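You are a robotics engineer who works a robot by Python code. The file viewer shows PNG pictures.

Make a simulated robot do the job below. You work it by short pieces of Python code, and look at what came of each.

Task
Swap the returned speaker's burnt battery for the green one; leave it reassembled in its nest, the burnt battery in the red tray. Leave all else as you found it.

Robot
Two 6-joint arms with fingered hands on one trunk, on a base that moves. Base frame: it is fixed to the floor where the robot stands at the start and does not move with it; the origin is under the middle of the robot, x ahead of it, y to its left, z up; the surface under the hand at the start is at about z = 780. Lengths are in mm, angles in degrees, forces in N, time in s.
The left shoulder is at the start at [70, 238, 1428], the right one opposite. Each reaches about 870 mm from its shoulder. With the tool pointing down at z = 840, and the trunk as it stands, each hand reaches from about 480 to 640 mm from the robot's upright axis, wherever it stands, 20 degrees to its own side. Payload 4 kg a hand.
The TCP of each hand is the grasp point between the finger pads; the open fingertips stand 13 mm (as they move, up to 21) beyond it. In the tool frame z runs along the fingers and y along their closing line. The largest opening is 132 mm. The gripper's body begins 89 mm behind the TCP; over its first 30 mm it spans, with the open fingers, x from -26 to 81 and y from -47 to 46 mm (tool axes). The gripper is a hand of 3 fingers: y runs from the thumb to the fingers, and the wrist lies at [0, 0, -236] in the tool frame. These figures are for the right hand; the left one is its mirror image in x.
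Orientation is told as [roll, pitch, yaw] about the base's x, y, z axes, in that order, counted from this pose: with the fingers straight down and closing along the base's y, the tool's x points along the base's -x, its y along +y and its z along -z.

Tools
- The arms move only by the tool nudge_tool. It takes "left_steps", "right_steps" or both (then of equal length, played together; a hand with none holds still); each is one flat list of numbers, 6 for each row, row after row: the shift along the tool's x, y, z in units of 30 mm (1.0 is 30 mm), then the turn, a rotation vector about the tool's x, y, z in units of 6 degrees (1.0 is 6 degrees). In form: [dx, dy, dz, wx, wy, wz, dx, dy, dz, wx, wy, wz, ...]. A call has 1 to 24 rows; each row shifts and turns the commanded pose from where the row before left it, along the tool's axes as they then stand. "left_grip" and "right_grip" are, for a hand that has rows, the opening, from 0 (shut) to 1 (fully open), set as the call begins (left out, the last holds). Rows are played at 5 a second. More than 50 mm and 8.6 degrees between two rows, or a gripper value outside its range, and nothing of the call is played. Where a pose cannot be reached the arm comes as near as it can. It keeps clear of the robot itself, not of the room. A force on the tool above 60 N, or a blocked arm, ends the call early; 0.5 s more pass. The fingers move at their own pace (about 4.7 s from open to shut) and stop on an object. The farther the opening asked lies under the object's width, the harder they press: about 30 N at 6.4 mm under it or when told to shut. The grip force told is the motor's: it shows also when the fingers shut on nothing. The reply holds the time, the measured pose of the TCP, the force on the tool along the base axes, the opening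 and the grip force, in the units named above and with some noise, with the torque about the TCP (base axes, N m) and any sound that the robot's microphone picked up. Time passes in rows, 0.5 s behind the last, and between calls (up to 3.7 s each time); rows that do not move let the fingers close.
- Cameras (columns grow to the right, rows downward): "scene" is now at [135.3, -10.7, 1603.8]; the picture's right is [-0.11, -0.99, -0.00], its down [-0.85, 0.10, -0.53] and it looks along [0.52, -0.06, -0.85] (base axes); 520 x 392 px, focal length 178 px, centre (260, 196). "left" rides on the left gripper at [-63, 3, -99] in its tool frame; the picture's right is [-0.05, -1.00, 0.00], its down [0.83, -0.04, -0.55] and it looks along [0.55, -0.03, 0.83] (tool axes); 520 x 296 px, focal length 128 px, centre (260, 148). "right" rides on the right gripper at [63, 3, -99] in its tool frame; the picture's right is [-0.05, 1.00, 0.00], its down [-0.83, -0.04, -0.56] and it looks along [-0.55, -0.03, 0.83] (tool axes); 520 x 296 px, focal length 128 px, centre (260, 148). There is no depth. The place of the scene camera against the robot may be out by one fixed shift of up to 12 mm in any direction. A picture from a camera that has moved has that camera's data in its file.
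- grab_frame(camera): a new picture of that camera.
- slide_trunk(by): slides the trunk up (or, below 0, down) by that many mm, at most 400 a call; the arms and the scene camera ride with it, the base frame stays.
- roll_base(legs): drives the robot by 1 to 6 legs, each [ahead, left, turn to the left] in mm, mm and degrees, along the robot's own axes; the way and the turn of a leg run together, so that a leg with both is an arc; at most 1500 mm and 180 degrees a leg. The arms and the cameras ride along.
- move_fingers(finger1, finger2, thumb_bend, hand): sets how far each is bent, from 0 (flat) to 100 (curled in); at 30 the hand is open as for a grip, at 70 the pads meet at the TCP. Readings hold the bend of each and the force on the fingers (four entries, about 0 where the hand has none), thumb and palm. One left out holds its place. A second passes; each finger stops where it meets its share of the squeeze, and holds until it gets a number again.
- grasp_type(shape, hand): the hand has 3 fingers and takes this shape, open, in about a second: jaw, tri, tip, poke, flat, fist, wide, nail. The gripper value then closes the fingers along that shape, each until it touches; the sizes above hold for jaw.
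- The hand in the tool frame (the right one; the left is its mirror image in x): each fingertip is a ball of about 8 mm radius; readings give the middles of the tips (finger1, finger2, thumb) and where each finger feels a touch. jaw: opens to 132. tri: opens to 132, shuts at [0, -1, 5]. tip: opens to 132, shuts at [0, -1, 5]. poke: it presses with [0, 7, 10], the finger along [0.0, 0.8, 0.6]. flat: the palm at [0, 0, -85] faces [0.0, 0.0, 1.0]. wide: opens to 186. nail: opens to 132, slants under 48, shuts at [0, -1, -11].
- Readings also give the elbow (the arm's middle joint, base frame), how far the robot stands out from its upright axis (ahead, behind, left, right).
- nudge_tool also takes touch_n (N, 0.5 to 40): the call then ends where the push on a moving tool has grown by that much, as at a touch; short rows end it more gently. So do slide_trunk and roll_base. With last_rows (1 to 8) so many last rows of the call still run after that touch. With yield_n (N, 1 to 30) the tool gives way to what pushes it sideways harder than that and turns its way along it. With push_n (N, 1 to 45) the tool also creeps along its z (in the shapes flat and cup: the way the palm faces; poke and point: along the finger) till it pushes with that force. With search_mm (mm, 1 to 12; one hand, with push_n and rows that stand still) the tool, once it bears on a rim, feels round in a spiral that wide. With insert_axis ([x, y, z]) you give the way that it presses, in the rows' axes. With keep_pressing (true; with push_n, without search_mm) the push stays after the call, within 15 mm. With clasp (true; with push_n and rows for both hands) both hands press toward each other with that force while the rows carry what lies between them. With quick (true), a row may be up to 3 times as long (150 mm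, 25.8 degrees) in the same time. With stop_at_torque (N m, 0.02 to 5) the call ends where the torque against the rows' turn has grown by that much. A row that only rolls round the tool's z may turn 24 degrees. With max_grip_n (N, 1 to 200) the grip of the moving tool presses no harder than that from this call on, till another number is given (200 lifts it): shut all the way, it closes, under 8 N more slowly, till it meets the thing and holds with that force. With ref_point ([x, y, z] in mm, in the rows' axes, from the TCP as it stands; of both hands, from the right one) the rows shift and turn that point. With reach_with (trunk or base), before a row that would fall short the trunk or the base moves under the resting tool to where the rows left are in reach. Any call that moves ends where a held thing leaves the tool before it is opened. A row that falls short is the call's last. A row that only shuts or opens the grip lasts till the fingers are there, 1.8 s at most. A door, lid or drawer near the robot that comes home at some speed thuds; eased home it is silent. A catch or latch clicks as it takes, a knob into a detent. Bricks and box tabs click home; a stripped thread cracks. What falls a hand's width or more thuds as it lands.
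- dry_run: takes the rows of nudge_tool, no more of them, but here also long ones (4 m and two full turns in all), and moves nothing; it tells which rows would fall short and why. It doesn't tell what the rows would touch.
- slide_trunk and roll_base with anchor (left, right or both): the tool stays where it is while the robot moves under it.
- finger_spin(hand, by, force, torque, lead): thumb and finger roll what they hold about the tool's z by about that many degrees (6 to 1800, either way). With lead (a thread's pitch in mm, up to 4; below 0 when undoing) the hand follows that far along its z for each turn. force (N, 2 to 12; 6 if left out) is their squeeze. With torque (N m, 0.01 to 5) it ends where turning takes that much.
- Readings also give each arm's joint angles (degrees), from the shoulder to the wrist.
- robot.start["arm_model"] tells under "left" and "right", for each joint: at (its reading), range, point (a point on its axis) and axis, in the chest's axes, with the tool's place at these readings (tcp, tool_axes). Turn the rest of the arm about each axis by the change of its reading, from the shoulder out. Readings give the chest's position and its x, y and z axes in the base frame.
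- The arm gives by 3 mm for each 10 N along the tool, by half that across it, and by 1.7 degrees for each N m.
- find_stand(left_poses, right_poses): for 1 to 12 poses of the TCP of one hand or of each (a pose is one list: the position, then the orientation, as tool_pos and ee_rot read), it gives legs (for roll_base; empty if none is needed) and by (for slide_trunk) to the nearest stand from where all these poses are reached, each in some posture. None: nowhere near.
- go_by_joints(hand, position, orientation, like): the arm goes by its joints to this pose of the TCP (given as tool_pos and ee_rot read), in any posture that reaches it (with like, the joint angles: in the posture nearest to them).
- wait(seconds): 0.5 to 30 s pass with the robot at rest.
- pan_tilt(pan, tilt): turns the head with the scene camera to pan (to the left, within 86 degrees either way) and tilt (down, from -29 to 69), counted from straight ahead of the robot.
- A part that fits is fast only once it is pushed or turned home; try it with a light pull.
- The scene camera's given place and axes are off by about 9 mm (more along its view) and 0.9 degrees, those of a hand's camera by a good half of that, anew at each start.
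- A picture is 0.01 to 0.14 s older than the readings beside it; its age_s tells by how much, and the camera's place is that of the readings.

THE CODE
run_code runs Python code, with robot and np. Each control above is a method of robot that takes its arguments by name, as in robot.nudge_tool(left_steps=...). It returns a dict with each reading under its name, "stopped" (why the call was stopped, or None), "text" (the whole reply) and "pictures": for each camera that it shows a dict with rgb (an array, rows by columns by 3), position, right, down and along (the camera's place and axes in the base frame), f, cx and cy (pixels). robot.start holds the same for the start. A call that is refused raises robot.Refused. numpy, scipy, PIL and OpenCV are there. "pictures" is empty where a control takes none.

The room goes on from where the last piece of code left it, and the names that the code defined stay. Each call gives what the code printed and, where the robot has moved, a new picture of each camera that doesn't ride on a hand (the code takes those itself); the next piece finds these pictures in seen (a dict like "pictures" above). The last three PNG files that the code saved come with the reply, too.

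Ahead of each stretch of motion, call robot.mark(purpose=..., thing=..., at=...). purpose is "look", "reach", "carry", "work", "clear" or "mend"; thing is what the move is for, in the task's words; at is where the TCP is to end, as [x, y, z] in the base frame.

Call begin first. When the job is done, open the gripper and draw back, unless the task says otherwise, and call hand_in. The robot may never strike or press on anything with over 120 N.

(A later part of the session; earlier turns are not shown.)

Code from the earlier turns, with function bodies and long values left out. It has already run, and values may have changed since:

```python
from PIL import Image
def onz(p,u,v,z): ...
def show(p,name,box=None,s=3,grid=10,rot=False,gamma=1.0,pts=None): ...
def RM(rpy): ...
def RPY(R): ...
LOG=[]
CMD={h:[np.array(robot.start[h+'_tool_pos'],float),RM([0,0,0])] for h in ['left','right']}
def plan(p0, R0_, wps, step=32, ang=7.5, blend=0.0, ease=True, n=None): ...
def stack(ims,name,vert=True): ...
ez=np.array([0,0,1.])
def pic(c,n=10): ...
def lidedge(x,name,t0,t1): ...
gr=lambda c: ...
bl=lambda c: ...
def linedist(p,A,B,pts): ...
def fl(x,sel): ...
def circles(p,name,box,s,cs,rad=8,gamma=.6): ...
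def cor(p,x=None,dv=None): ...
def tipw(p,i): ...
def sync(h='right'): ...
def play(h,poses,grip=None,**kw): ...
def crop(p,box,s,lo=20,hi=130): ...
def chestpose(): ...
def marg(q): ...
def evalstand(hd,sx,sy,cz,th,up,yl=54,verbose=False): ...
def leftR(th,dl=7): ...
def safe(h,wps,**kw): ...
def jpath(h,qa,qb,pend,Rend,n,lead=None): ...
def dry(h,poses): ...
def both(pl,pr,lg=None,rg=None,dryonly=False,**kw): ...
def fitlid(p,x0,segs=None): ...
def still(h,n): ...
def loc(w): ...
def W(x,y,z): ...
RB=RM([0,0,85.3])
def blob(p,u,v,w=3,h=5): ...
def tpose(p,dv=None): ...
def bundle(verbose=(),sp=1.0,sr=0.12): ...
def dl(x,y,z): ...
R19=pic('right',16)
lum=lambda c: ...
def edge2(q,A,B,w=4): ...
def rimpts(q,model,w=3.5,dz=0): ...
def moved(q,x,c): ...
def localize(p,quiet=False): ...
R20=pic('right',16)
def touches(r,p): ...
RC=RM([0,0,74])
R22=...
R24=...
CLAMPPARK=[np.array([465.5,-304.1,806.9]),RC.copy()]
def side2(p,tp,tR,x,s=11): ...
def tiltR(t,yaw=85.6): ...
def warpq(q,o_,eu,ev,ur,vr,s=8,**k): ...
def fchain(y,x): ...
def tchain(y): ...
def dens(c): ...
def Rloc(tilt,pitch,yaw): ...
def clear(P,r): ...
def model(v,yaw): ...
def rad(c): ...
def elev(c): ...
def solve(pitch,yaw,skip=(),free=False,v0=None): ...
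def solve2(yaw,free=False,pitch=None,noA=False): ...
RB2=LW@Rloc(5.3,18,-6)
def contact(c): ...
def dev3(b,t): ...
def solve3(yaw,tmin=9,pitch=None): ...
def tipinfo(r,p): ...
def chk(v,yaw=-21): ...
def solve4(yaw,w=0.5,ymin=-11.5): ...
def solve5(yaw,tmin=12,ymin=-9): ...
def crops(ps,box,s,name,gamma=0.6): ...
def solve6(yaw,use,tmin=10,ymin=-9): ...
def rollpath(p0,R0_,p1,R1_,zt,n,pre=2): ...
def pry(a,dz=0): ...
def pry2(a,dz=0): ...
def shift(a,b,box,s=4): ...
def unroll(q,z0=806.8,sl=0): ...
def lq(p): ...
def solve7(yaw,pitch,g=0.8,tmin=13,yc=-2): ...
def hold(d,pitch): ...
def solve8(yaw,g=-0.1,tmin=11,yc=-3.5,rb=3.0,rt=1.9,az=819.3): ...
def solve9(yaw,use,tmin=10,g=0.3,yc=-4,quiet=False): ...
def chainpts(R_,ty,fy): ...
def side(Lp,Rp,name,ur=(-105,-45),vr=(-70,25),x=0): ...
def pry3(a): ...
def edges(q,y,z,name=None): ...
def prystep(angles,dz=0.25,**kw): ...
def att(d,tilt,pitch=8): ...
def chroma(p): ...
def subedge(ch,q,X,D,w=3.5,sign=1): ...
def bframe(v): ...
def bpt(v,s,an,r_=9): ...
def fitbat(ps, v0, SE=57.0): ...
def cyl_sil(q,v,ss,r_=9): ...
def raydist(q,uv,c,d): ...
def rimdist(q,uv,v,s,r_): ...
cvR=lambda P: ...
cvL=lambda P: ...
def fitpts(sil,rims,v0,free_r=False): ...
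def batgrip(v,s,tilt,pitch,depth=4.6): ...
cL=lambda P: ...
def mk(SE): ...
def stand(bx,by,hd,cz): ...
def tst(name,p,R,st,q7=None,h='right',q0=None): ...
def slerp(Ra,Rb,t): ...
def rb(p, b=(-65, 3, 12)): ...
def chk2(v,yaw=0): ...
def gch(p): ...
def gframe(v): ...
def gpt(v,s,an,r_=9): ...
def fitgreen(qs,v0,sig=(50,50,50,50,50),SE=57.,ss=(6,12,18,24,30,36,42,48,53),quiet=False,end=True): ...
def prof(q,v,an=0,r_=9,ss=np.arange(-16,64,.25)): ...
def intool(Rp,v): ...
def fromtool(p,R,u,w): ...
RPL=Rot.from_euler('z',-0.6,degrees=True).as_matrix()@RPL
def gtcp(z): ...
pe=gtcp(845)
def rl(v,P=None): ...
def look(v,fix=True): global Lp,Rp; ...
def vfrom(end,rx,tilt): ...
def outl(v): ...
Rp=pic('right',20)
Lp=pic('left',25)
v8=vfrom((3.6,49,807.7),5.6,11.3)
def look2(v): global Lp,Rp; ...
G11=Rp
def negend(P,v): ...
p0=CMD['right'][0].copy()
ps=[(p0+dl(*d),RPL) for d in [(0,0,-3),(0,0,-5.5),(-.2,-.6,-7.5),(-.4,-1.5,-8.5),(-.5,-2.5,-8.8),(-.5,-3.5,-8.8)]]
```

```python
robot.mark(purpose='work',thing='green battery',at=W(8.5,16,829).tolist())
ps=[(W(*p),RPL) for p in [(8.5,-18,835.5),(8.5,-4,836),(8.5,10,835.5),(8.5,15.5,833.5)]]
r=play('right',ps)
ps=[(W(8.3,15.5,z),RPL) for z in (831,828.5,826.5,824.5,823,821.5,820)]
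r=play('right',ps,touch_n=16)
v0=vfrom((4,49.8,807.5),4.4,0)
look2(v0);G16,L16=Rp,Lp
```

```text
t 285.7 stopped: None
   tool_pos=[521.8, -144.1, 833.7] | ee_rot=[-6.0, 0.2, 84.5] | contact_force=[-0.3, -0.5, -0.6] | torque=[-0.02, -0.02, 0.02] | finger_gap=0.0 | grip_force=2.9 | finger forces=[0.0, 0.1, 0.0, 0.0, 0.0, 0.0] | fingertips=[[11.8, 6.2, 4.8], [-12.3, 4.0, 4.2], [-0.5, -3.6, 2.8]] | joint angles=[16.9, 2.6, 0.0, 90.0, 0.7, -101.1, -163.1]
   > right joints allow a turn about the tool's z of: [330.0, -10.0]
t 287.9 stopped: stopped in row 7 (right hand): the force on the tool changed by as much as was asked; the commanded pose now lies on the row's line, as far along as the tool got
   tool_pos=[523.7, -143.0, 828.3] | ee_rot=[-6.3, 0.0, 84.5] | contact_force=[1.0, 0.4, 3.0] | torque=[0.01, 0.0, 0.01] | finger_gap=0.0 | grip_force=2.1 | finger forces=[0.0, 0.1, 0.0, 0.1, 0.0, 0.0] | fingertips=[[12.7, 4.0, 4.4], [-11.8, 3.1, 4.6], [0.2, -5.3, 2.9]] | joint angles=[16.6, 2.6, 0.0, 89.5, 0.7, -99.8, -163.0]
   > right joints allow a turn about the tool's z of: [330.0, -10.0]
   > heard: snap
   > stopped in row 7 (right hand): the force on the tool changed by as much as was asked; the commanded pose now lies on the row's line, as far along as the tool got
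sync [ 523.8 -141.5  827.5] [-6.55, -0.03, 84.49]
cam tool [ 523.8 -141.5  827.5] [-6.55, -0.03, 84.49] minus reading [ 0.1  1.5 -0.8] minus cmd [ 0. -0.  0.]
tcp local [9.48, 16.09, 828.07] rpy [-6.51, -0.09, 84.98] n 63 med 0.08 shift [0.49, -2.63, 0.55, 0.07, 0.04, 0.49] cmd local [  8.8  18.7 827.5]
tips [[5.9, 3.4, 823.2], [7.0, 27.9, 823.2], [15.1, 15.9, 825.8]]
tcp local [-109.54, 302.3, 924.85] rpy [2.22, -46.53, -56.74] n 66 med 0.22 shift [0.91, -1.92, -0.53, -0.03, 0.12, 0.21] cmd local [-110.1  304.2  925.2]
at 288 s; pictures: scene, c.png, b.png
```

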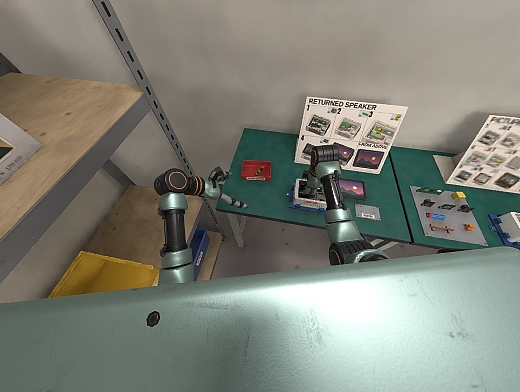

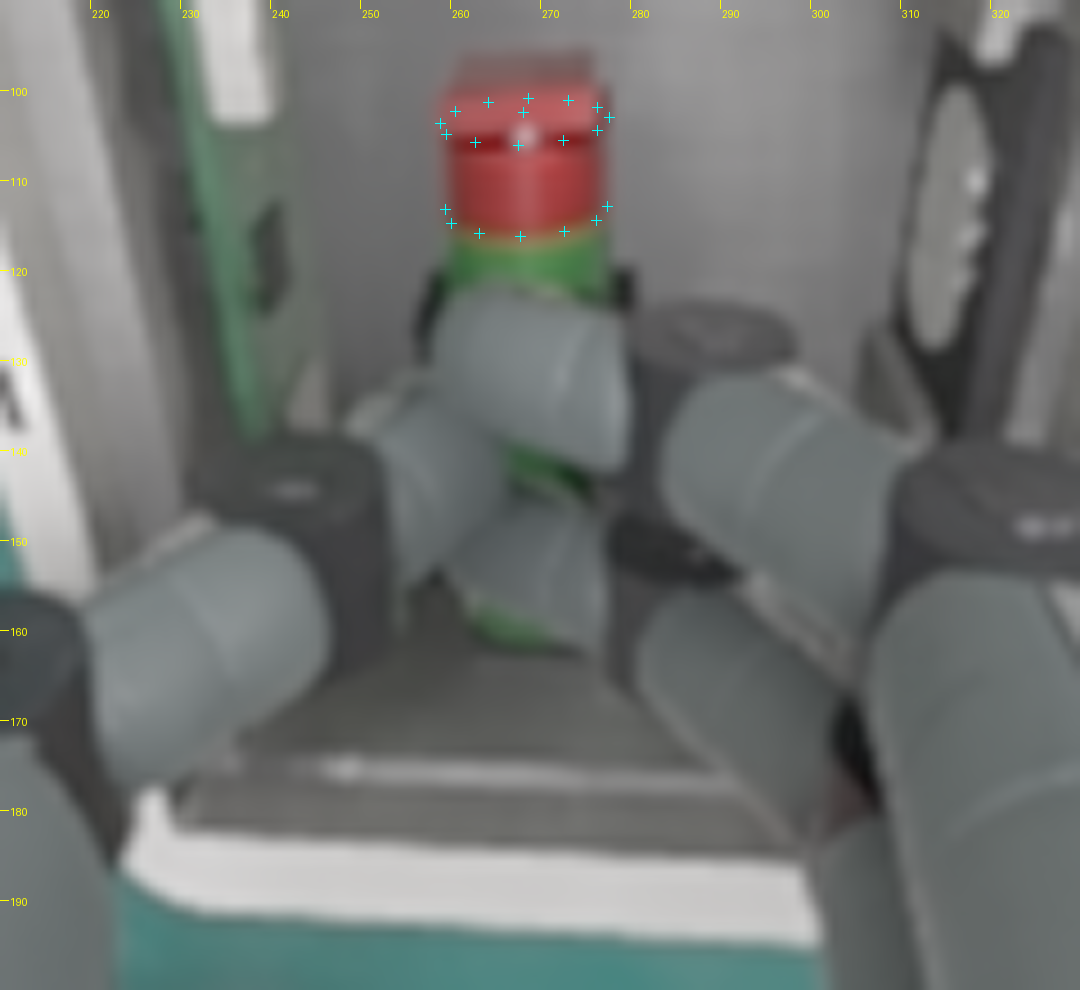

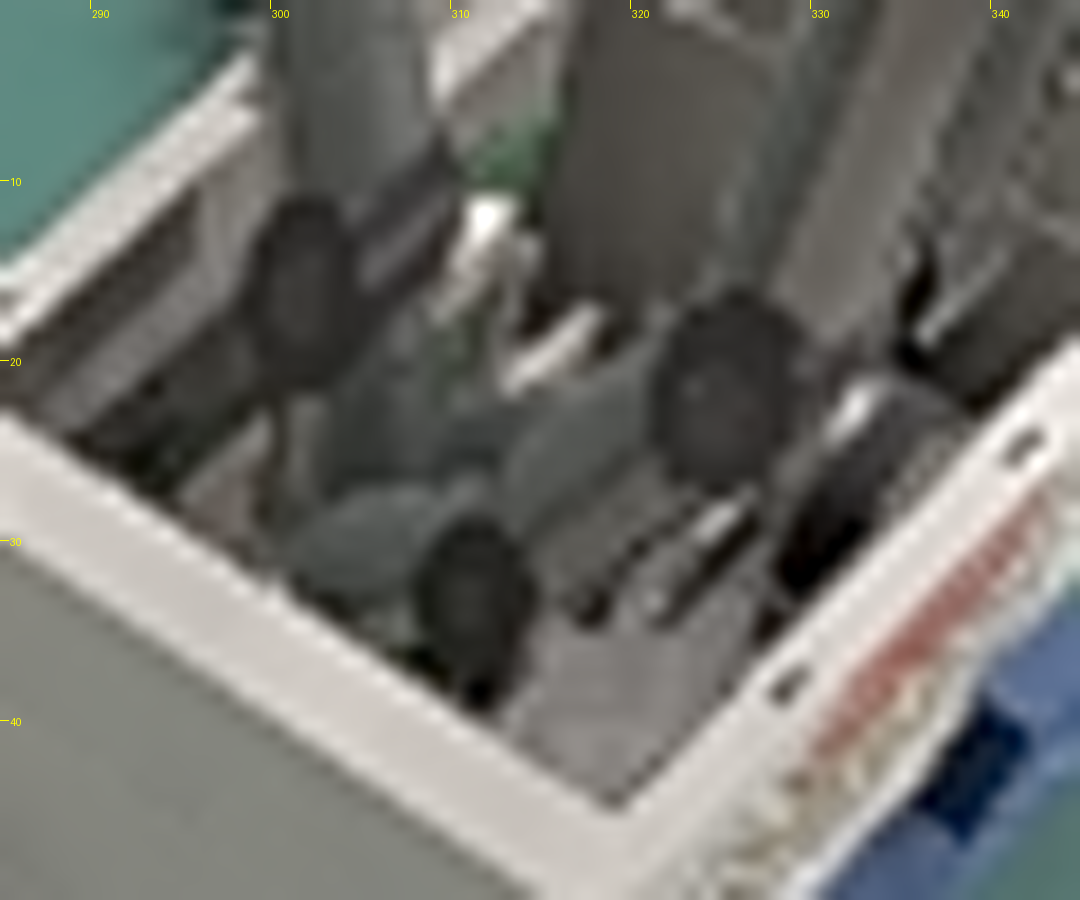

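```python
for i,l in enumerate(LOG[:45]):
    print(i,l['time'],l.get('right_shape'),l['right_tool_pos'],l['right_ee_rot'],l['right_finger_gap'],l['right_grip_force'],l['right_finger forces'],l['right_contact_force'],[x for x in l['text'].split('\n') if 'heard' in x],(l['stopped'] or '')[:40])
ims=[]
for P in (R19,R20,R22,R24):
    show(P,'t.png',(215,90,305,180),s=6,grid=10,gamma=.7);ims.append(Image.open('t.png').copy());print(P['tp'],RPY(P['tR']),P.get('tips'))
A=[np.asarray(i) for i in ims];Image.fromarray(np.vstack([np.hstack(A[:2]),np.hstack(A[2:])])).save('t.png')
```

```text
0 3.6 jaw [496.7, -175.0, 912.7] [-0.1, 0.2, -86.3] 131.7 0.1 [0.1, 0.0, 0.0, 0.0, 0.0, 0.1] [-0.1, 0.0, -0.9] [] 
1 6.0 jaw [497.9, -171.9, 911.4] [-0.1, -0.1, -85.9] 131.7 0.0 [0.0, 0.0, 0.1, 0.0, 0.0, 0.0] [0.4, -0.4, 0.4] [] 
2 7.0 jaw [513.0, -160.2, 918.0] [0.2, 0.1, -94.9] 120.4 0.0 [0.1, 0.1, 0.0, 0.1, 0.1, 0.0] [0.2, -0.8, 0.1] [] 
3 8.2 jaw [514.3, -161.2, 869.5] [0.0, 0.1, -94.9] 122.5 0.1 [0.0, 0.0, 0.1, 0.0, 0.0, 0.0] [-0.6, -0.2, -0.7] [] 
4 10.1 jaw [513.5, -158.8, 851.5] [0.0, 0.1, -94.9] 122.5 0.0 [0.0, 0.0, 0.1, 0.1, 0.0, 0.0] [-0.1, 0.0, 0.3] [] 
5 12.0 jaw [513.8, -158.7, 851.4] [0.0, 0.1, -94.8] 105.3 5.9 [2.8, 3.0, 0.1, 0.0, 4.9, 0.0] [0.9, 0.5, -0.3] [] 
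6 14.1 jaw [513.6, -159.8, 856.2] [-0.1, 0.0, -94.8] 102.3 18.3 [8.3, 8.3, 0.1, 0.0, 16.7, 0.0] [0.2, 0.7, -3.5] [] 
7 15.6 jaw [515.0, -159.2, 853.3] [0.0, 0.0, -94.8] 102.9 4.0 [2.3, 2.5, 0.0, 0.0, 4.1, 0.0] [0.6, 0.4, -3.7] [] 
8 16.2 jaw [514.1, -159.6, 851.7] [0.0, 0.0, -94.8] 104.6 4.1 [2.0, 2.1, 0.0, 0.0, 3.8, 0.1] [-0.3, 0.5, 0.5] [] 
9 17.9 jaw [513.6, -158.6, 852.7] [-0.1, 0.1, -94.9] 109.5 0.0 [0.0, 0.0, 0.0, 0.0, 0.1, 0.1] [-0.1, 1.1, 0.7] [] 
10 19.1 jaw [513.6, -158.7, 852.6] [-0.1, 0.1, -94.9] 104.6 5.0 [2.3, 2.3, 0.0, 0.0, 4.1, 0.0] [-0.5, -0.1, -0.2] [] 
11 20.2 jaw [514.5, -159.3, 857.9] [-0.2, 0.1, -94.7] 104.5 5.1 [1.6, 2.1, 0.0, 0.1, 3.2, 0.0] [-0.4, 0.7, -1.4] [] 
12 20.8 jaw [514.7, -158.9, 855.9] [-0.3, 0.1, -94.7] 104.6 4.7 [2.3, 2.8, 0.0, 0.1, 5.3, 0.0] [0.1, 0.3, 2.9] [] 
13 22.2 jaw [513.8, -159.4, 854.6] [0.0, 0.2, -94.9] 125.3 0.1 [0.0, 0.1, 0.0, 0.0, 0.1, 0.1] [-0.1, 0.6, 0.3] [] 
14 22.9 jaw [512.6, -160.4, 868.1] [0.0, 0.2, -94.9] 125.4 0.1 [0.0, 0.0, 0.0, 0.0, 0.1, 0.1] [-0.1, 0.0, -0.6] [] 
15 26.1 jaw [512.0, -159.3, 868.3] [0.1, 0.1, -94.6] 125.4 0.1 [0.0, 0.0, 0.0, 0.0, 0.1, 0.0] [0.2, -1.1, 0.5] [] 
16 30.7 jaw [512.0, -159.3, 868.1] [0.0, 0.1, -94.6] 125.4 0.1 [0.0, 0.0, 0.0, 0.0, 0.0, 0.0] [-0.6, -0.4, -0.9] [] 
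17 33.4 jaw [512.8, -159.5, 870.0] [0.1, 0.1, -94.6] 125.4 0.2 [0.0, 0.0, 0.0, 0.0, 0.1, 0.1] [-0.3, 0.1, -0.2] [] 
18 34.8 jaw [514.2, -161.9, 850.1] [0.9, 0.0, -94.6] 125.4 0.1 [0.1, 0.0, 0.0, 0.1, 0.1, 0.1] [0.2, 0.0, 0.7] [] 
19 34.8 jaw [514.2, -161.9, 850.1] [0.9, 0.0, -94.6] 125.4 0.1 [0.1, 0.0, 0.0, 0.1, 0.1, 0.1] [0.2, 0.0, 0.7] [] 
20 37.2 jaw [514.4, -161.8, 850.2] [0.8, 0.0, -94.6] 104.1 7.0 [3.0, 3.5, 0.1, 0.1, 6.2, 0.1] [1.4, 0.3, 1.3] [] 
21 37.2 jaw [514.4, -161.8, 850.2] [0.8, 0.0, -94.6] 104.1 7.0 [3.0, 3.5, 0.1, 0.1, 6.2, 0.1] [1.4, 0.3, 1.3] [] 
22 39.3 jaw [513.7, -160.5, 854.4] [0.8, 0.0, -94.6] 101.3 21.9 [11.7, 12.0, 0.0, 0.0, 20.8, 0.0] [3.3, 3.1, -14.2] [] 
23 39.3 jaw [513.7, -160.5, 854.4] [0.8, 0.0, -94.6] 101.3 21.9 [11.7, 12.0, 0.0, 0.0, 20.8, 0.0] [3.3, 3.1, -14.2] [] 
24 41.1 jaw [514.5, -162.3, 863.8] [1.0, 0.0, -94.6] 101.2 22.0 [10.2, 11.0, 0.0, 0.1, 21.5, 0.0] [-0.5, 0.4, -1.6] ['heard: pop'] 
25 41.1 jaw [514.5, -162.3, 863.8] [1.0, 0.0, -94.6] 101.2 22.0 [10.2, 11.0, 0.0, 0.1, 21.5, 0.0] [-0.5, 0.4, -1.6] ['heard: pop'] 
26 44.1 jaw [579.4, -344.7, 833.0] [0.9, 0.0, -94.6] 101.2 21.7 [10.3, 10.9, 0.0, 0.0, 21.2, 0.0] [0.7, 0.6, -1.8] [] 
27 44.1 jaw [579.4, -344.7, 833.0] [0.9, 0.0, -94.6] 101.2 21.7 [10.3, 10.9, 0.0, 0.0, 21.2, 0.0] [0.7, 0.6, -1.8] [] 
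28 45.1 jaw [580.0, -343.9, 801.6] [0.9, 0.0, -94.6] 101.2 22.2 [10.3, 10.9, 0.0, 0.1, 21.1, 0.1] [0.0, -0.5, -1.2] [] 
29 46.4 jaw [580.4, -345.4, 798.5] [0.8, 0.1, -94.6] 101.1 22.2 [10.3, 11.1, 0.0, 0.0, 21.3, 0.0] [0.3, 0.3, -1.4] [] stopped in row 4 (right hand): the force
30 48.3 jaw [578.9, -345.2, 797.2] [0.9, 0.0, -94.6] 115.1 0.1 [0.0, 0.1, 0.1, 0.0, 0.0, 0.1] [-0.5, 0.5, 0.1] [] 
31 49.5 jaw [573.4, -335.1, 835.4] [0.0, 0.3, -80.0] 115.2 0.1 [0.1, 0.0, 0.1, 0.0, 0.0, 0.0] [0.3, 0.6, 0.4] [] 
32 54.9 jaw [520.7, -139.5, 866.7] [0.0, -0.2, 85.2] 24.8 0.1 [0.0, 0.0, 0.0, 0.0, 0.0, 0.0] [-0.6, -0.7, 0.2] [] 
33 56.9 jaw [518.2, -142.9, 831.6] [0.0, -0.2, 85.2] 17.6 0.0 [0.0, 0.0, 0.1, 0.0, 0.6, 0.0] [-0.8, 0.9, 0.7] [] 
34 58.0 jaw [519.2, -142.2, 832.6] [0.1, -0.2, 85.2] 8.6 7.6 [4.4, 3.9, 0.0, 0.1, 6.7, 0.0] [-0.6, 0.2, 1.6] [] 
35 59.9 jaw [520.2, -141.3, 841.6] [0.0, -0.2, 85.2] 9.6 21.8 [10.1, 9.7, 0.0, 0.0, 20.6, 0.0] [0.1, -0.4, 0.2] ['heard: pop'] 
36 59.9 jaw [520.2, -141.3, 841.6] [0.0, -0.2, 85.2] 9.6 21.8 [10.1, 9.7, 0.0, 0.0, 20.6, 0.0] [0.1, -0.4, 0.2] ['heard: pop'] 
37 62.9 jaw [464.9, -304.0, 815.2] [-0.1, -0.3, 74.1] 8.4 8.8 [4.4, 4.3, 0.1, 0.0, 12.4, 0.0] [0.7, 0.4, -0.7] [] 
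38 64.7 jaw [464.7, -304.5, 806.9] [-0.1, -0.3, 74.1] 8.5 9.1 [4.7, 4.4, 0.0, 0.0, 13.0, 0.1] [0.5, -0.2, 0.4] [] stopped in row 6 (right hand): the force
39 65.9 jaw [464.7, -304.6, 806.8] [-0.1, -0.3, 74.1] 21.6 0.0 [0.0, 0.1, 0.0, 0.1, 0.0, 0.0] [-0.5, -0.7, -0.1] [] 
40 68.7 jaw [516.9, -153.3, 842.0] [-7.9, -0.4, 84.0] 22.0 0.1 [0.0, 0.0, 0.2, 0.0, 0.0, 0.0] [0.1, -0.6, -0.2] [] 
41 70.5 jaw [518.2, -156.3, 827.9] [-3.5, -20.5, 77.9] 14.1 0.0 [0.3, 0.0, 0.1, 0.0, 0.0, 0.0] [0.6, -0.9, 0.8] [] 
42 71.6 jaw [517.5, -155.6, 824.5] [-3.5, -20.4, 77.9] 12.6 0.1 [2.8, 0.1, 0.0, 0.0, 1.7, 0.0] [1.7, 0.4, 1.7] [] stopped in row 3 (right hand): the force
43 74.0 jaw [516.9, -155.7, 824.7] [-3.5, -18.5, 79.2] 3.0 1.9 [1.6, 3.6, 0.0, 0.0, 2.0, 0.0] [-2.1, 0.7, 5.2] [] 
44 75.0 jaw [519.8, -157.1, 827.6] [-2.3, -19.0, 68.0] 1.2 1.9 [1.8, 0.0, 0.1, 0.0, 0.0, 0.1] [-1.9, -0.4, 1.7] [] stopped in row 4 (right hand): the held 
[ 520.1 -141.8  833.9] [-0.2 -0.2 85.2] [[ 12.3  17.7   4.9]
 [-11.2  17.7   5.2]
 [  0.9 -18.    4.4]]
[ 519.4 -141.6  832.9] [-0.1 -0.2 85.2] [[ 11.2  14.3   5.8]
 [-12.6  13.1   6.6]
 [ -0.4 -13.1   4.1]]
[ 464.3 -303.5  817.3] [-0.4 -0.4 74.1] [[ 11.2  14.3   5.8]
 [-12.6  13.1   6.6]
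 [  0.3 -10.9   1.7]]
[ 465.7 -303.9  807.1] [-0.4 -0.5 74.1] [[ 12.2  20.    5.5]
 [-12.4  20.1   5.9]
 [  0.4 -20.    3.9]]
at 288 s; pictures: t.png
```

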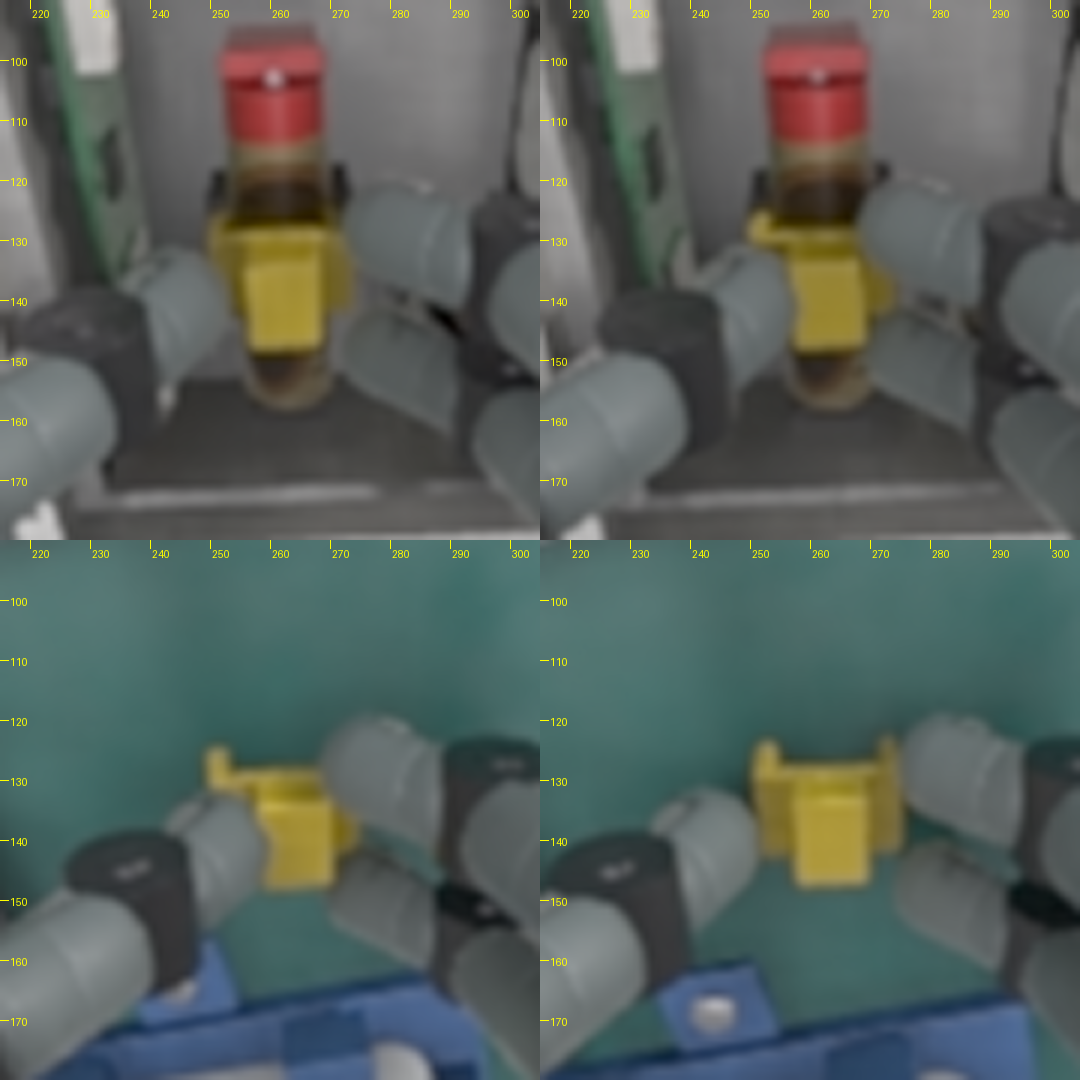

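```python
CMD['right'][0]=np.array([523.7,-142.2,827.3])
p0=CMD['right'][0].copy();print(CLAMPPARK,RPY(RC),RPY(RB))
CP=np.array([465.5,-304.1,806.9])
wps=[(p0+[-3,0,30],RPL),(p0+[-8,-22,48],slerp(RPL,RC,.15)),(np.array([478,-268,873.]),slerp(RPL,RC,.85)),(CP+[1,2,48],RC),(CP+[0,0,24],RC)]
ps=plan(*CMD['right'],wps,step=28,blend=.5);print([np.round(p[0]).tolist() for p in ps])
assert dry('right',ps)
robot.mark(purpose='reach',thing='yellow clamp',at=CP.tolist())
r=play('right',ps,grip=0.19,max_grip_n=7)
Rp=pic('right',25);C1=Rp
Lp=pic('left',25);localize(Lp,True);L17=Lp
def knob(P,z,c0,yaw):
    q=P.get('q') or cor(P);e1=np.array([np.cos(np.radians(yaw-90)),np.sin(np.radians(yaw-90)),0]);e2=np.cross(ez,e1)
    return warpq(q,np.r_[c0[:2],z],-e1,e2,(-22,22),(-22,22),12)
stack([knob(R24,804.5,CP,74),knob(C1,804.5,CP,74)],'a.png',False)
show(Lp['q'],'b.png',(285,0,345,50),s=18,grid=10,gamma=.7,pts=outl(v0)[12:])
```

```text
[array([ 465.5, -304.1,  806.9]), array([[-0.3, -1. ,  0. ],
       [-1. ,  0.3,  0. ],
       [ 0. ,  0. , -1. ]])] [ 0.  0. 74.] [ 0.   0.  85.3]
[[522.0, -142.0, 840.0], [519.0, -150.0, 863.0], [513.0, -170.0, 874.0], [505.0, -194.0, 875.0], [496.0, -219.0, 874.0], [487.0, -243.0, 874.0], [478.0, -267.0, 871.0], [471.0, -290.0, 862.0], [466.0, -303.0, 844.0], [466.0, -304.0, 831.0]]
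10 rows; max 26.0 mm 2.0 deg; every row is in reach
right fingertips at the last pose, as now bent (base frame): [[456.0, -316.0, 826.0], [464.0, -294.0, 826.0], [468.0, -307.0, 827.0]]
t 290.3 stopped: None
   tool_pos=[463.0, -306.4, 830.2] | ee_rot=[0.2, -0.1, 74.2] | contact_force=[0.6, -0.7, 0.4] | torque=[0.01, 0.04, -0.02] | finger_gap=24.3 | grip_force=0.1 | finger forces=[0.1, 0.1, 0.1, 0.0, 0.1, 0.1] | fingertips=[[12.5, 19.6, 5.7], [-12.4, 21.1, 5.3], [-0.4, -20.6, 3.6]] | joint angles=[4.1, 32.9, 0.0, 96.7, 33.5, -99.8, -148.4]
   > right joints allow a turn about the tool's z of: [320.0, -20.0]
cam tool [ 464.9 -305.8  830.5] [-0.12, -0.09, 74.01] minus reading [1.9 0.6 0.3] minus cmd [-0.6 -1.7 -0.4]
at 290 s; pictures: scene, a.png, b.png
```

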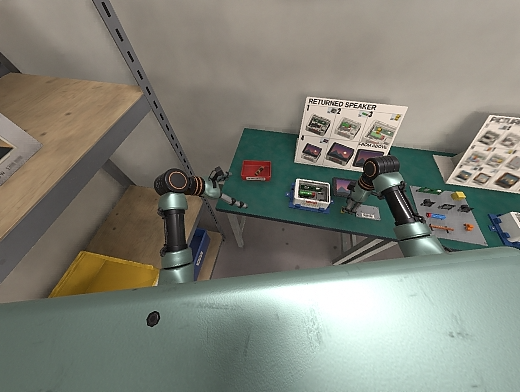

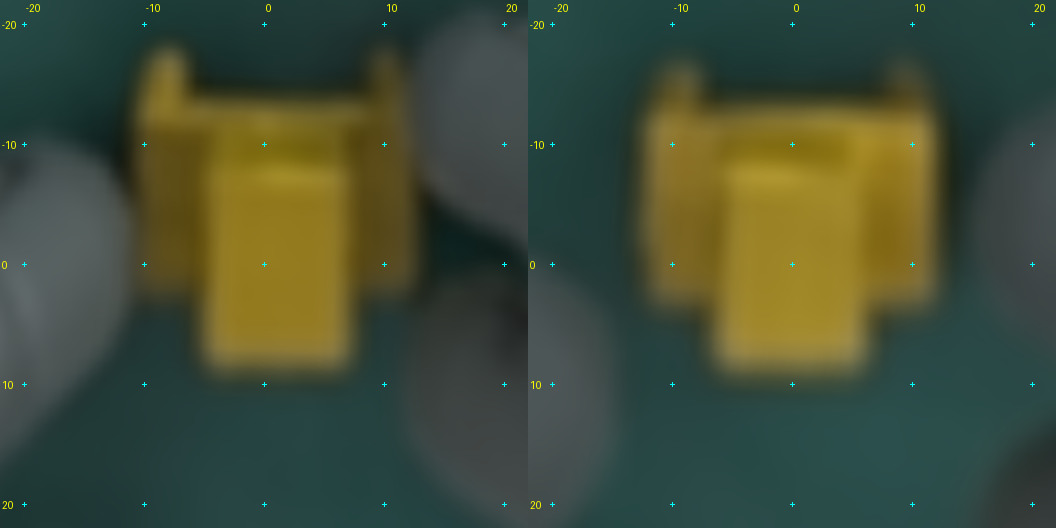

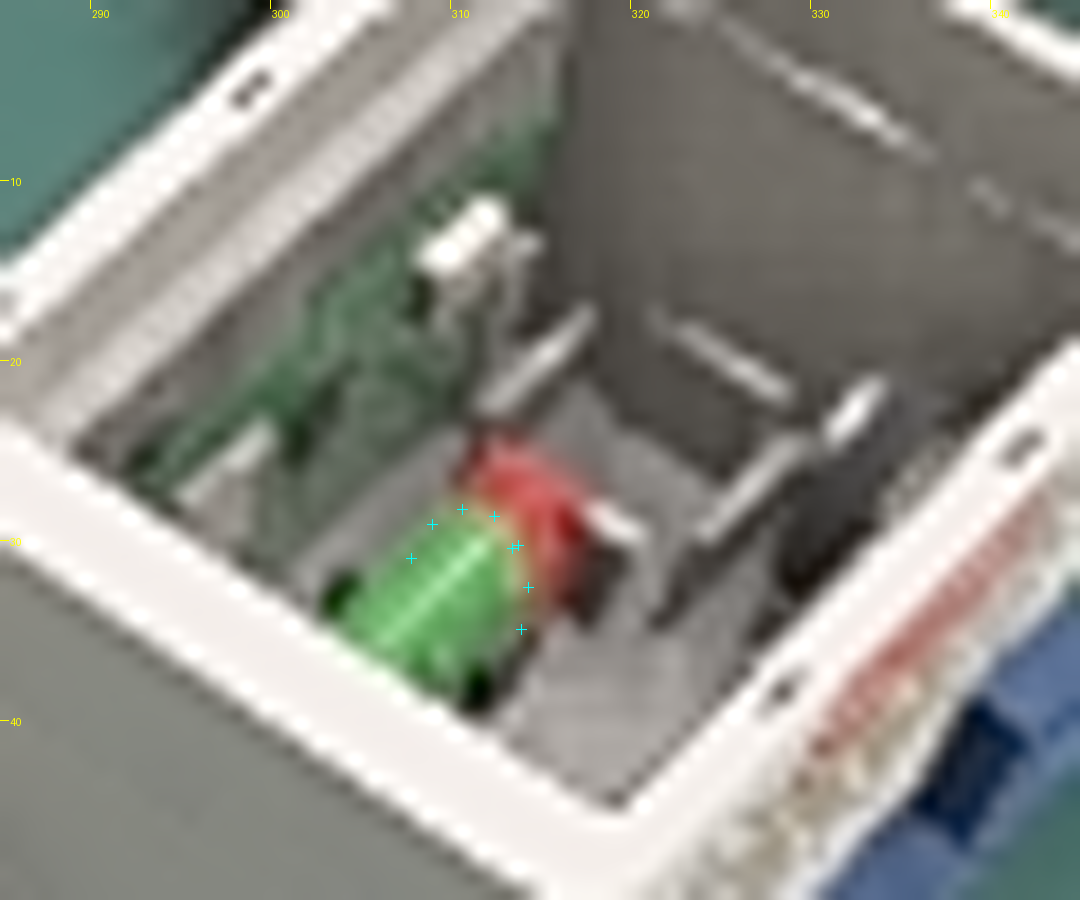

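```python
CMD['right'][0]=C1['tp'].copy();RC2=RM([0,0,73.4])
p0=CMD['right'][0].copy();PK=np.array([465.6,-303.9,806.9])
ps=[(np.r_[p0[:2]+(PK-p0)[:2]*u,PK[2]+h],RC2) for u,h in ((.7,17),(1,8),(1,2.5),(1,0))]
r=play('right',ps)
Rp=pic('right',25);C2=Rp
ims=[]
for P in (R19,R24,C2):
    show(P,'t.png',(230,110,295,165),s=7,grid=10,gamma=.7);ims.append(Image.open('t.png').copy())
stack(ims,'t.png',False)
```

```text
t 291.6 stopped: None
   tool_pos=[463.4, -304.1, 806.5] | ee_rot=[-0.1, -0.3, 73.2] | contact_force=[-0.5, 0.1, 0.3] | torque=[-0.03, -0.01, -0.01] | finger_gap=24.3 | grip_force=0.1 | finger forces=[0.1, 0.0, 0.0, 0.1, 0.0, 0.1] | fingertips=[[12.5, 19.6, 5.7], [-12.4, 21.1, 5.3], [-0.4, -20.6, 3.6]] | joint angles=[3.9, 30.8, 0.0, 93.5, 31.1, -96.6, -149.6]
   > right joints allow a turn about the tool's z of: [320.0, -20.0]
cam tool [ 464.8 -303.3  806.4] [-0.15, -0.37, 73.36] minus reading [ 1.4  0.8 -0.1] minus cmd [-0.8  0.6 -0.5]
at 292 s; pictures: scene, t.png
```

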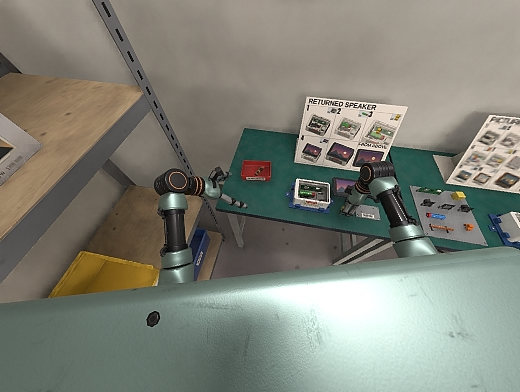

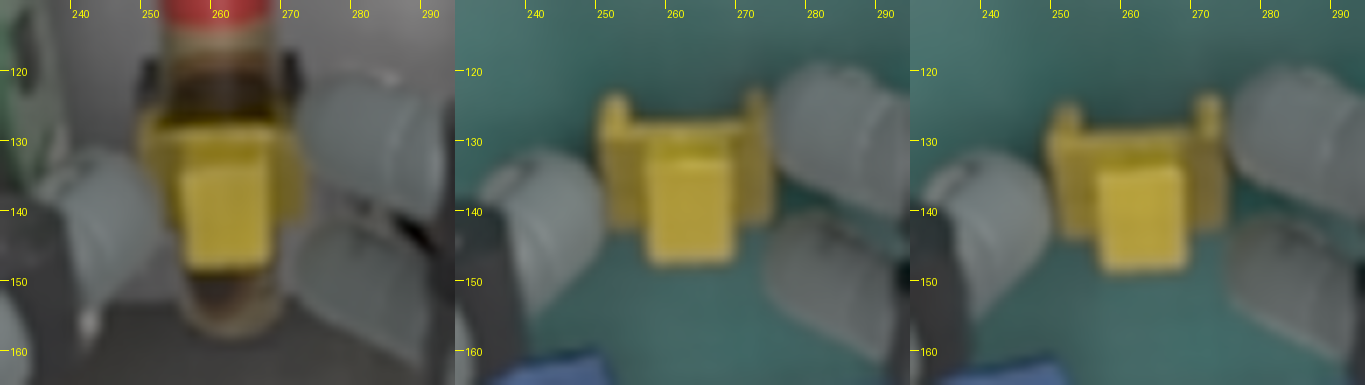

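```python
r=play('right',still('right',1),grip=0.02,max_grip_n=8)
if r['right_grip_force']<6: r=play('right',still('right',2))
assert r['right_grip_force']>6 and r['right_finger_gap']>6
C3=pic('right',20)
robot.mark(purpose='carry',thing='yellow clamp',at=W(4.9,17.3,832.2).tolist())
p0=CMD['right'][0].copy();pe=W(5.2,18.3,848);RB2=RM([0,0,85.3])
wps=[(p0+[0,0,48],RC2),(p0+[10,32,70],slerp(RC2,RB2,.25)),(pe+[-5,-18,30],slerp(RC2,RB2,.95)),(pe+[0,0,18],RB2),(pe,RB2)]
ps=plan(*CMD['right'],wps,step=26,blend=.45);print([np.round(p[0]).tolist() for p in ps])
assert dry('right',ps)
r=play('right',ps)
Rp=pic('right',25);localize(Rp);C4=Rp
Lp=pic('left',25);localize(Lp,True)
for P in (R19,R20): localize(P)
ims=[]
for P in (R20,C3,C4):
    show(P,'t.png',(230,85,295,165),s=7,grid=10,gamma=.7);ims.append(Image.open('t.png').copy())
stack(ims,'t.png',False)
show(Lp['q'],'b.png',(285,0,345,50),s=18,grid=10,gamma=.7)
```

```text
t 293.0 stopped: None
   tool_pos=[463.0, -303.9, 806.7] | ee_rot=[-0.1, -0.2, 73.2] | contact_force=[-0.5, 0.0, -0.8] | torque=[0.02, -0.01, 0.01] | finger_gap=10.0 | grip_force=5.7 | finger forces=[2.1, 2.8, 0.1, 0.0, 5.7, 0.0] | fingertips=[[11.9, 13.2, 5.2], [-13.3, 12.7, 6.1], [-0.4, -12.7, 4.2]] | joint angles=[3.9, 30.8, 0.0, 93.5, 31.1, -96.7, -149.5]
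   > left_mean force: [-0.01, 0.22, 0.21]
   > right_mean force: [-0.23, 0.1, 0.67]
   > right_touch: [[7.0, 12.0, 14.0], [-7.9, 11.9, 14.1], [-0.2, -7.8, 5.4]]
   > right joints allow a turn about the tool's z of: [320.0, -20.0]
t 293.5 stopped: None
   tool_pos=[463.0, -303.8, 806.7] | ee_rot=[-0.1, -0.3, 73.2] | contact_force=[-0.6, 0.2, 0.8] | torque=[0.02, 0.01, 0.02] | finger_gap=10.8 | grip_force=5.8 | finger forces=[2.1, 2.6, 0.1, 0.0, 5.1, 0.1] | fingertips=[[11.9, 13.2, 5.2], [-13.3, 12.7, 6.1], [0.7, -11.0, 2.8]] | joint angles=[3.8, 30.8, 0.0, 93.5, 31.2, -96.7, -149.5]
   > left_mean force: [0.31, 0.2, 0.22]
   > right_mean force: [-0.65, 0.23, 0.12]
   > right_touch: [[6.5, 11.1, 14.0], [-7.9, 11.6, 14.3], [0.4, -7.8, 4.8]]
   > right joints allow a turn about the tool's z of: [320.0, -20.0]
Traceback (most recent call last):
  File "code186", line 4, in <module>
    assert r['right_grip_force']>6 and r['right_finger_gap']>6
           ^^^^^^^^^^^^^^^^^^^^^^^^^^^^^^^^^^^^^^^^^^^^^^^^^^^
AssertionError
at 294 s; pictures: scene
```

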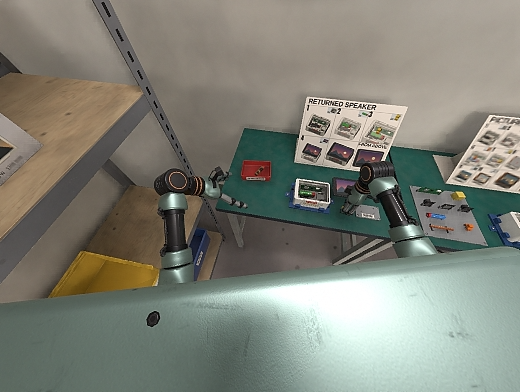

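```python
for i in (33,34,35,37,38): print(i,LOG[i].get('right_touch'),LOG[i]['right_fingertips'])
C3=pic('right',25)
ims=[]
for P in (R20,C2,C3):
    show(P,'t.png',(235,112,290,162),s=8,grid=10,gamma=.7);ims.append(Image.open('t.png').copy())
stack(ims,'t.png',False)
Lp=pic('left',25);show(cor(Lp),'b.png',(335,0,385,35),s=18,grid=10,gamma=.8)
```

```text
33 [None, None, [0.2, -27.8, 5.3]] [[12.3, 17.7, 4.9], [-11.2, 17.7, 5.2], [0.9, -18.0, 4.4]]
34 [[7.1, 12.9, 13.8], [-7.9, 13.6, 14.0], [0.6, -6.5, 5.5]] [[11.2, 14.3, 5.8], [-12.6, 13.1, 6.6], [-0.4, -13.1, 4.1]]
35 [[7.4, 12.7, 14.7], [-7.6, 13.2, 14.3], [0.2, -6.8, 7.5]] [[11.2, 14.3, 5.8], [-12.6, 13.1, 6.6], [0.3, -10.9, 1.7]]
37 [[6.7, 12.4, 13.4], [-7.9, 11.1, 14.0], [0.8, -7.2, 5.7]] [[11.2, 14.3, 5.8], [-12.6, 13.1, 6.6], [0.3, -10.9, 1.7]]
38 [[6.8, 12.0, 13.8], [-7.8, 12.2, 13.9], [0.1, -7.1, 5.6]] [[11.2, 14.3, 5.8], [-12.6, 13.1, 6.6], [0.3, -10.9, 1.7]]
cam tool [ 464.5 -303.   806.6] [-0.11, -0.37, 73.36] minus reading [ 1.5  0.8 -0.1] minus cmd [-1.1  0.9 -0.3]
at 294 s; pictures: t.png, b.png
```

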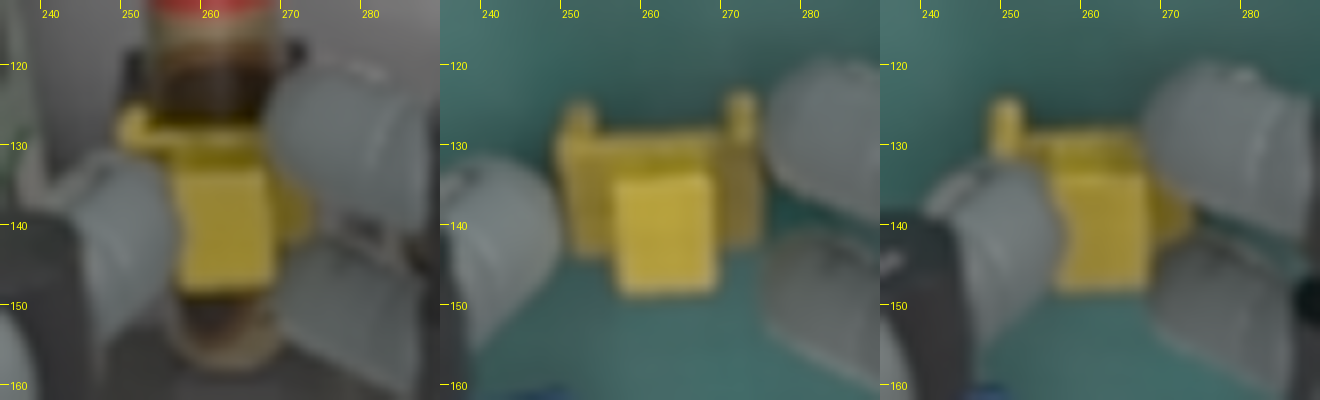

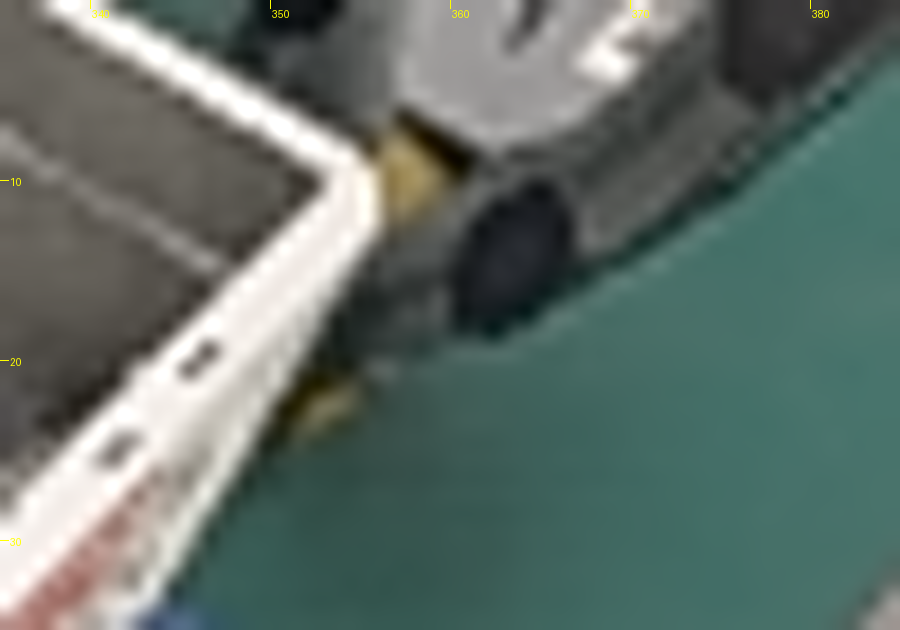

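```python
robot.mark(purpose='carry',thing='yellow clamp',at=W(4.9,17.3,832.2).tolist())
CMD['right'][0]=np.array([464.2,-303.4,806.6])
p0=CMD['right'][0].copy();pe=W(4.5,18.8,845);RB2=RM([2,0,85.3])
wps=[(p0+[0,0,48],RC2),(p0+[10,32,70],slerp(RC2,RB2,.25)),(pe+[-5,-18,32],slerp(RC2,RB2,.95)),(pe+[0,0,20],RB2),(pe,RB2)]
ps=plan(*CMD['right'],wps,step=26,blend=.45);print([np.round(p[0]).tolist() for p in ps])
assert dry('right',ps)
r=play('right',ps)
Rp=pic('right',30);localize(Rp);C4=Rp
Lp=pic('left',30);localize(Lp,True);L18=Lp
for P in (R19,R20): localize(P)
ims=[]
for P in (R20,C3,C4):
    show(P,'t.png',(235,90,290,165),s=8,grid=10,gamma=.7);ims.append(Image.open('t.png').copy())
stack(ims,'t.png',False)
show(Lp['q'],'b.png',(285,0,345,50),s=18,grid=10,gamma=.7)
```

```text
[[464.0, -303.0, 819.0], [464.0, -303.0, 844.0], [468.0, -292.0, 863.0], [474.0, -272.0, 875.0], [482.0, -249.0, 877.0], [491.0, -225.0, 877.0], [499.0, -202.0, 877.0], [508.0, -178.0, 877.0], [515.0, -155.0, 874.0], [519.0, -142.0, 857.0], [520.0, -141.0, 845.0]]
11 rows; max 25.0 mm 1.9 deg; every row is in reach
right fingertips at the last pose, as now bent (base frame): [[505.0, -153.0, 840.0], [507.0, -129.0, 839.0], [531.0, -143.0, 842.0]]
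t 296.1 stopped: None
   tool_pos=[519.6, -142.4, 845.3] | ee_rot=[1.9, 0.0, 85.1] | contact_force=[0.2, 0.6, 0.0] | torque=[0.03, 0.01, -0.02] | finger_gap=10.1 | grip_force=5.6 | finger forces=[1.4, 3.1, 0.1, 0.1, 4.4, 0.0] | fingertips=[[12.5, 11.9, 4.2], [-12.1, 11.3, 5.0], [0.7, -11.0, 2.8]] | joint angles=[22.6, 3.6, 0.0, 84.1, 4.0, -108.5, -163.4]
   > right_touch: [[6.8, 8.1, 4.3], [-8.5, 6.8, 7.5], [0.3, -6.0, 5.1]]
   > right joints allow a turn about the tool's z of: [330.0, 0.0]
cam tool [ 520.8 -140.3  846.9] [1.66, -0.06, 85.15] minus reading [1.2 2.1 1.6] minus cmd [1.2 0.7 1.9]
tcp local [6.61, 17.36, 845.71] rpy [1.66, -0.1, 85.5] n 76 med 0.05 shift [0.75, -2.31, -1.21, 0.04, -0.01, 0.35] cmd local [  4.5  18.8 845. ]
tcp local [4.31, 16.9, 832.83] rpy [-0.19, -0.24, 85.16] n 70 med 0.08 shift [-0.95, -1.1, -1.03, 0.01, 0.01, -0.05] cmd local [  4.5  18.8 845. ]
tcp local [4.86, 17.25, 832.22] rpy [-0.13, -0.26, 85.19] n 70 med 0.07 shift [0.33, -0.97, -0.71, 0.06, -0.01, 0.01] cmd local [  4.5  18.8 845. ]
at 296 s; pictures: scene, t.png, b.png
```

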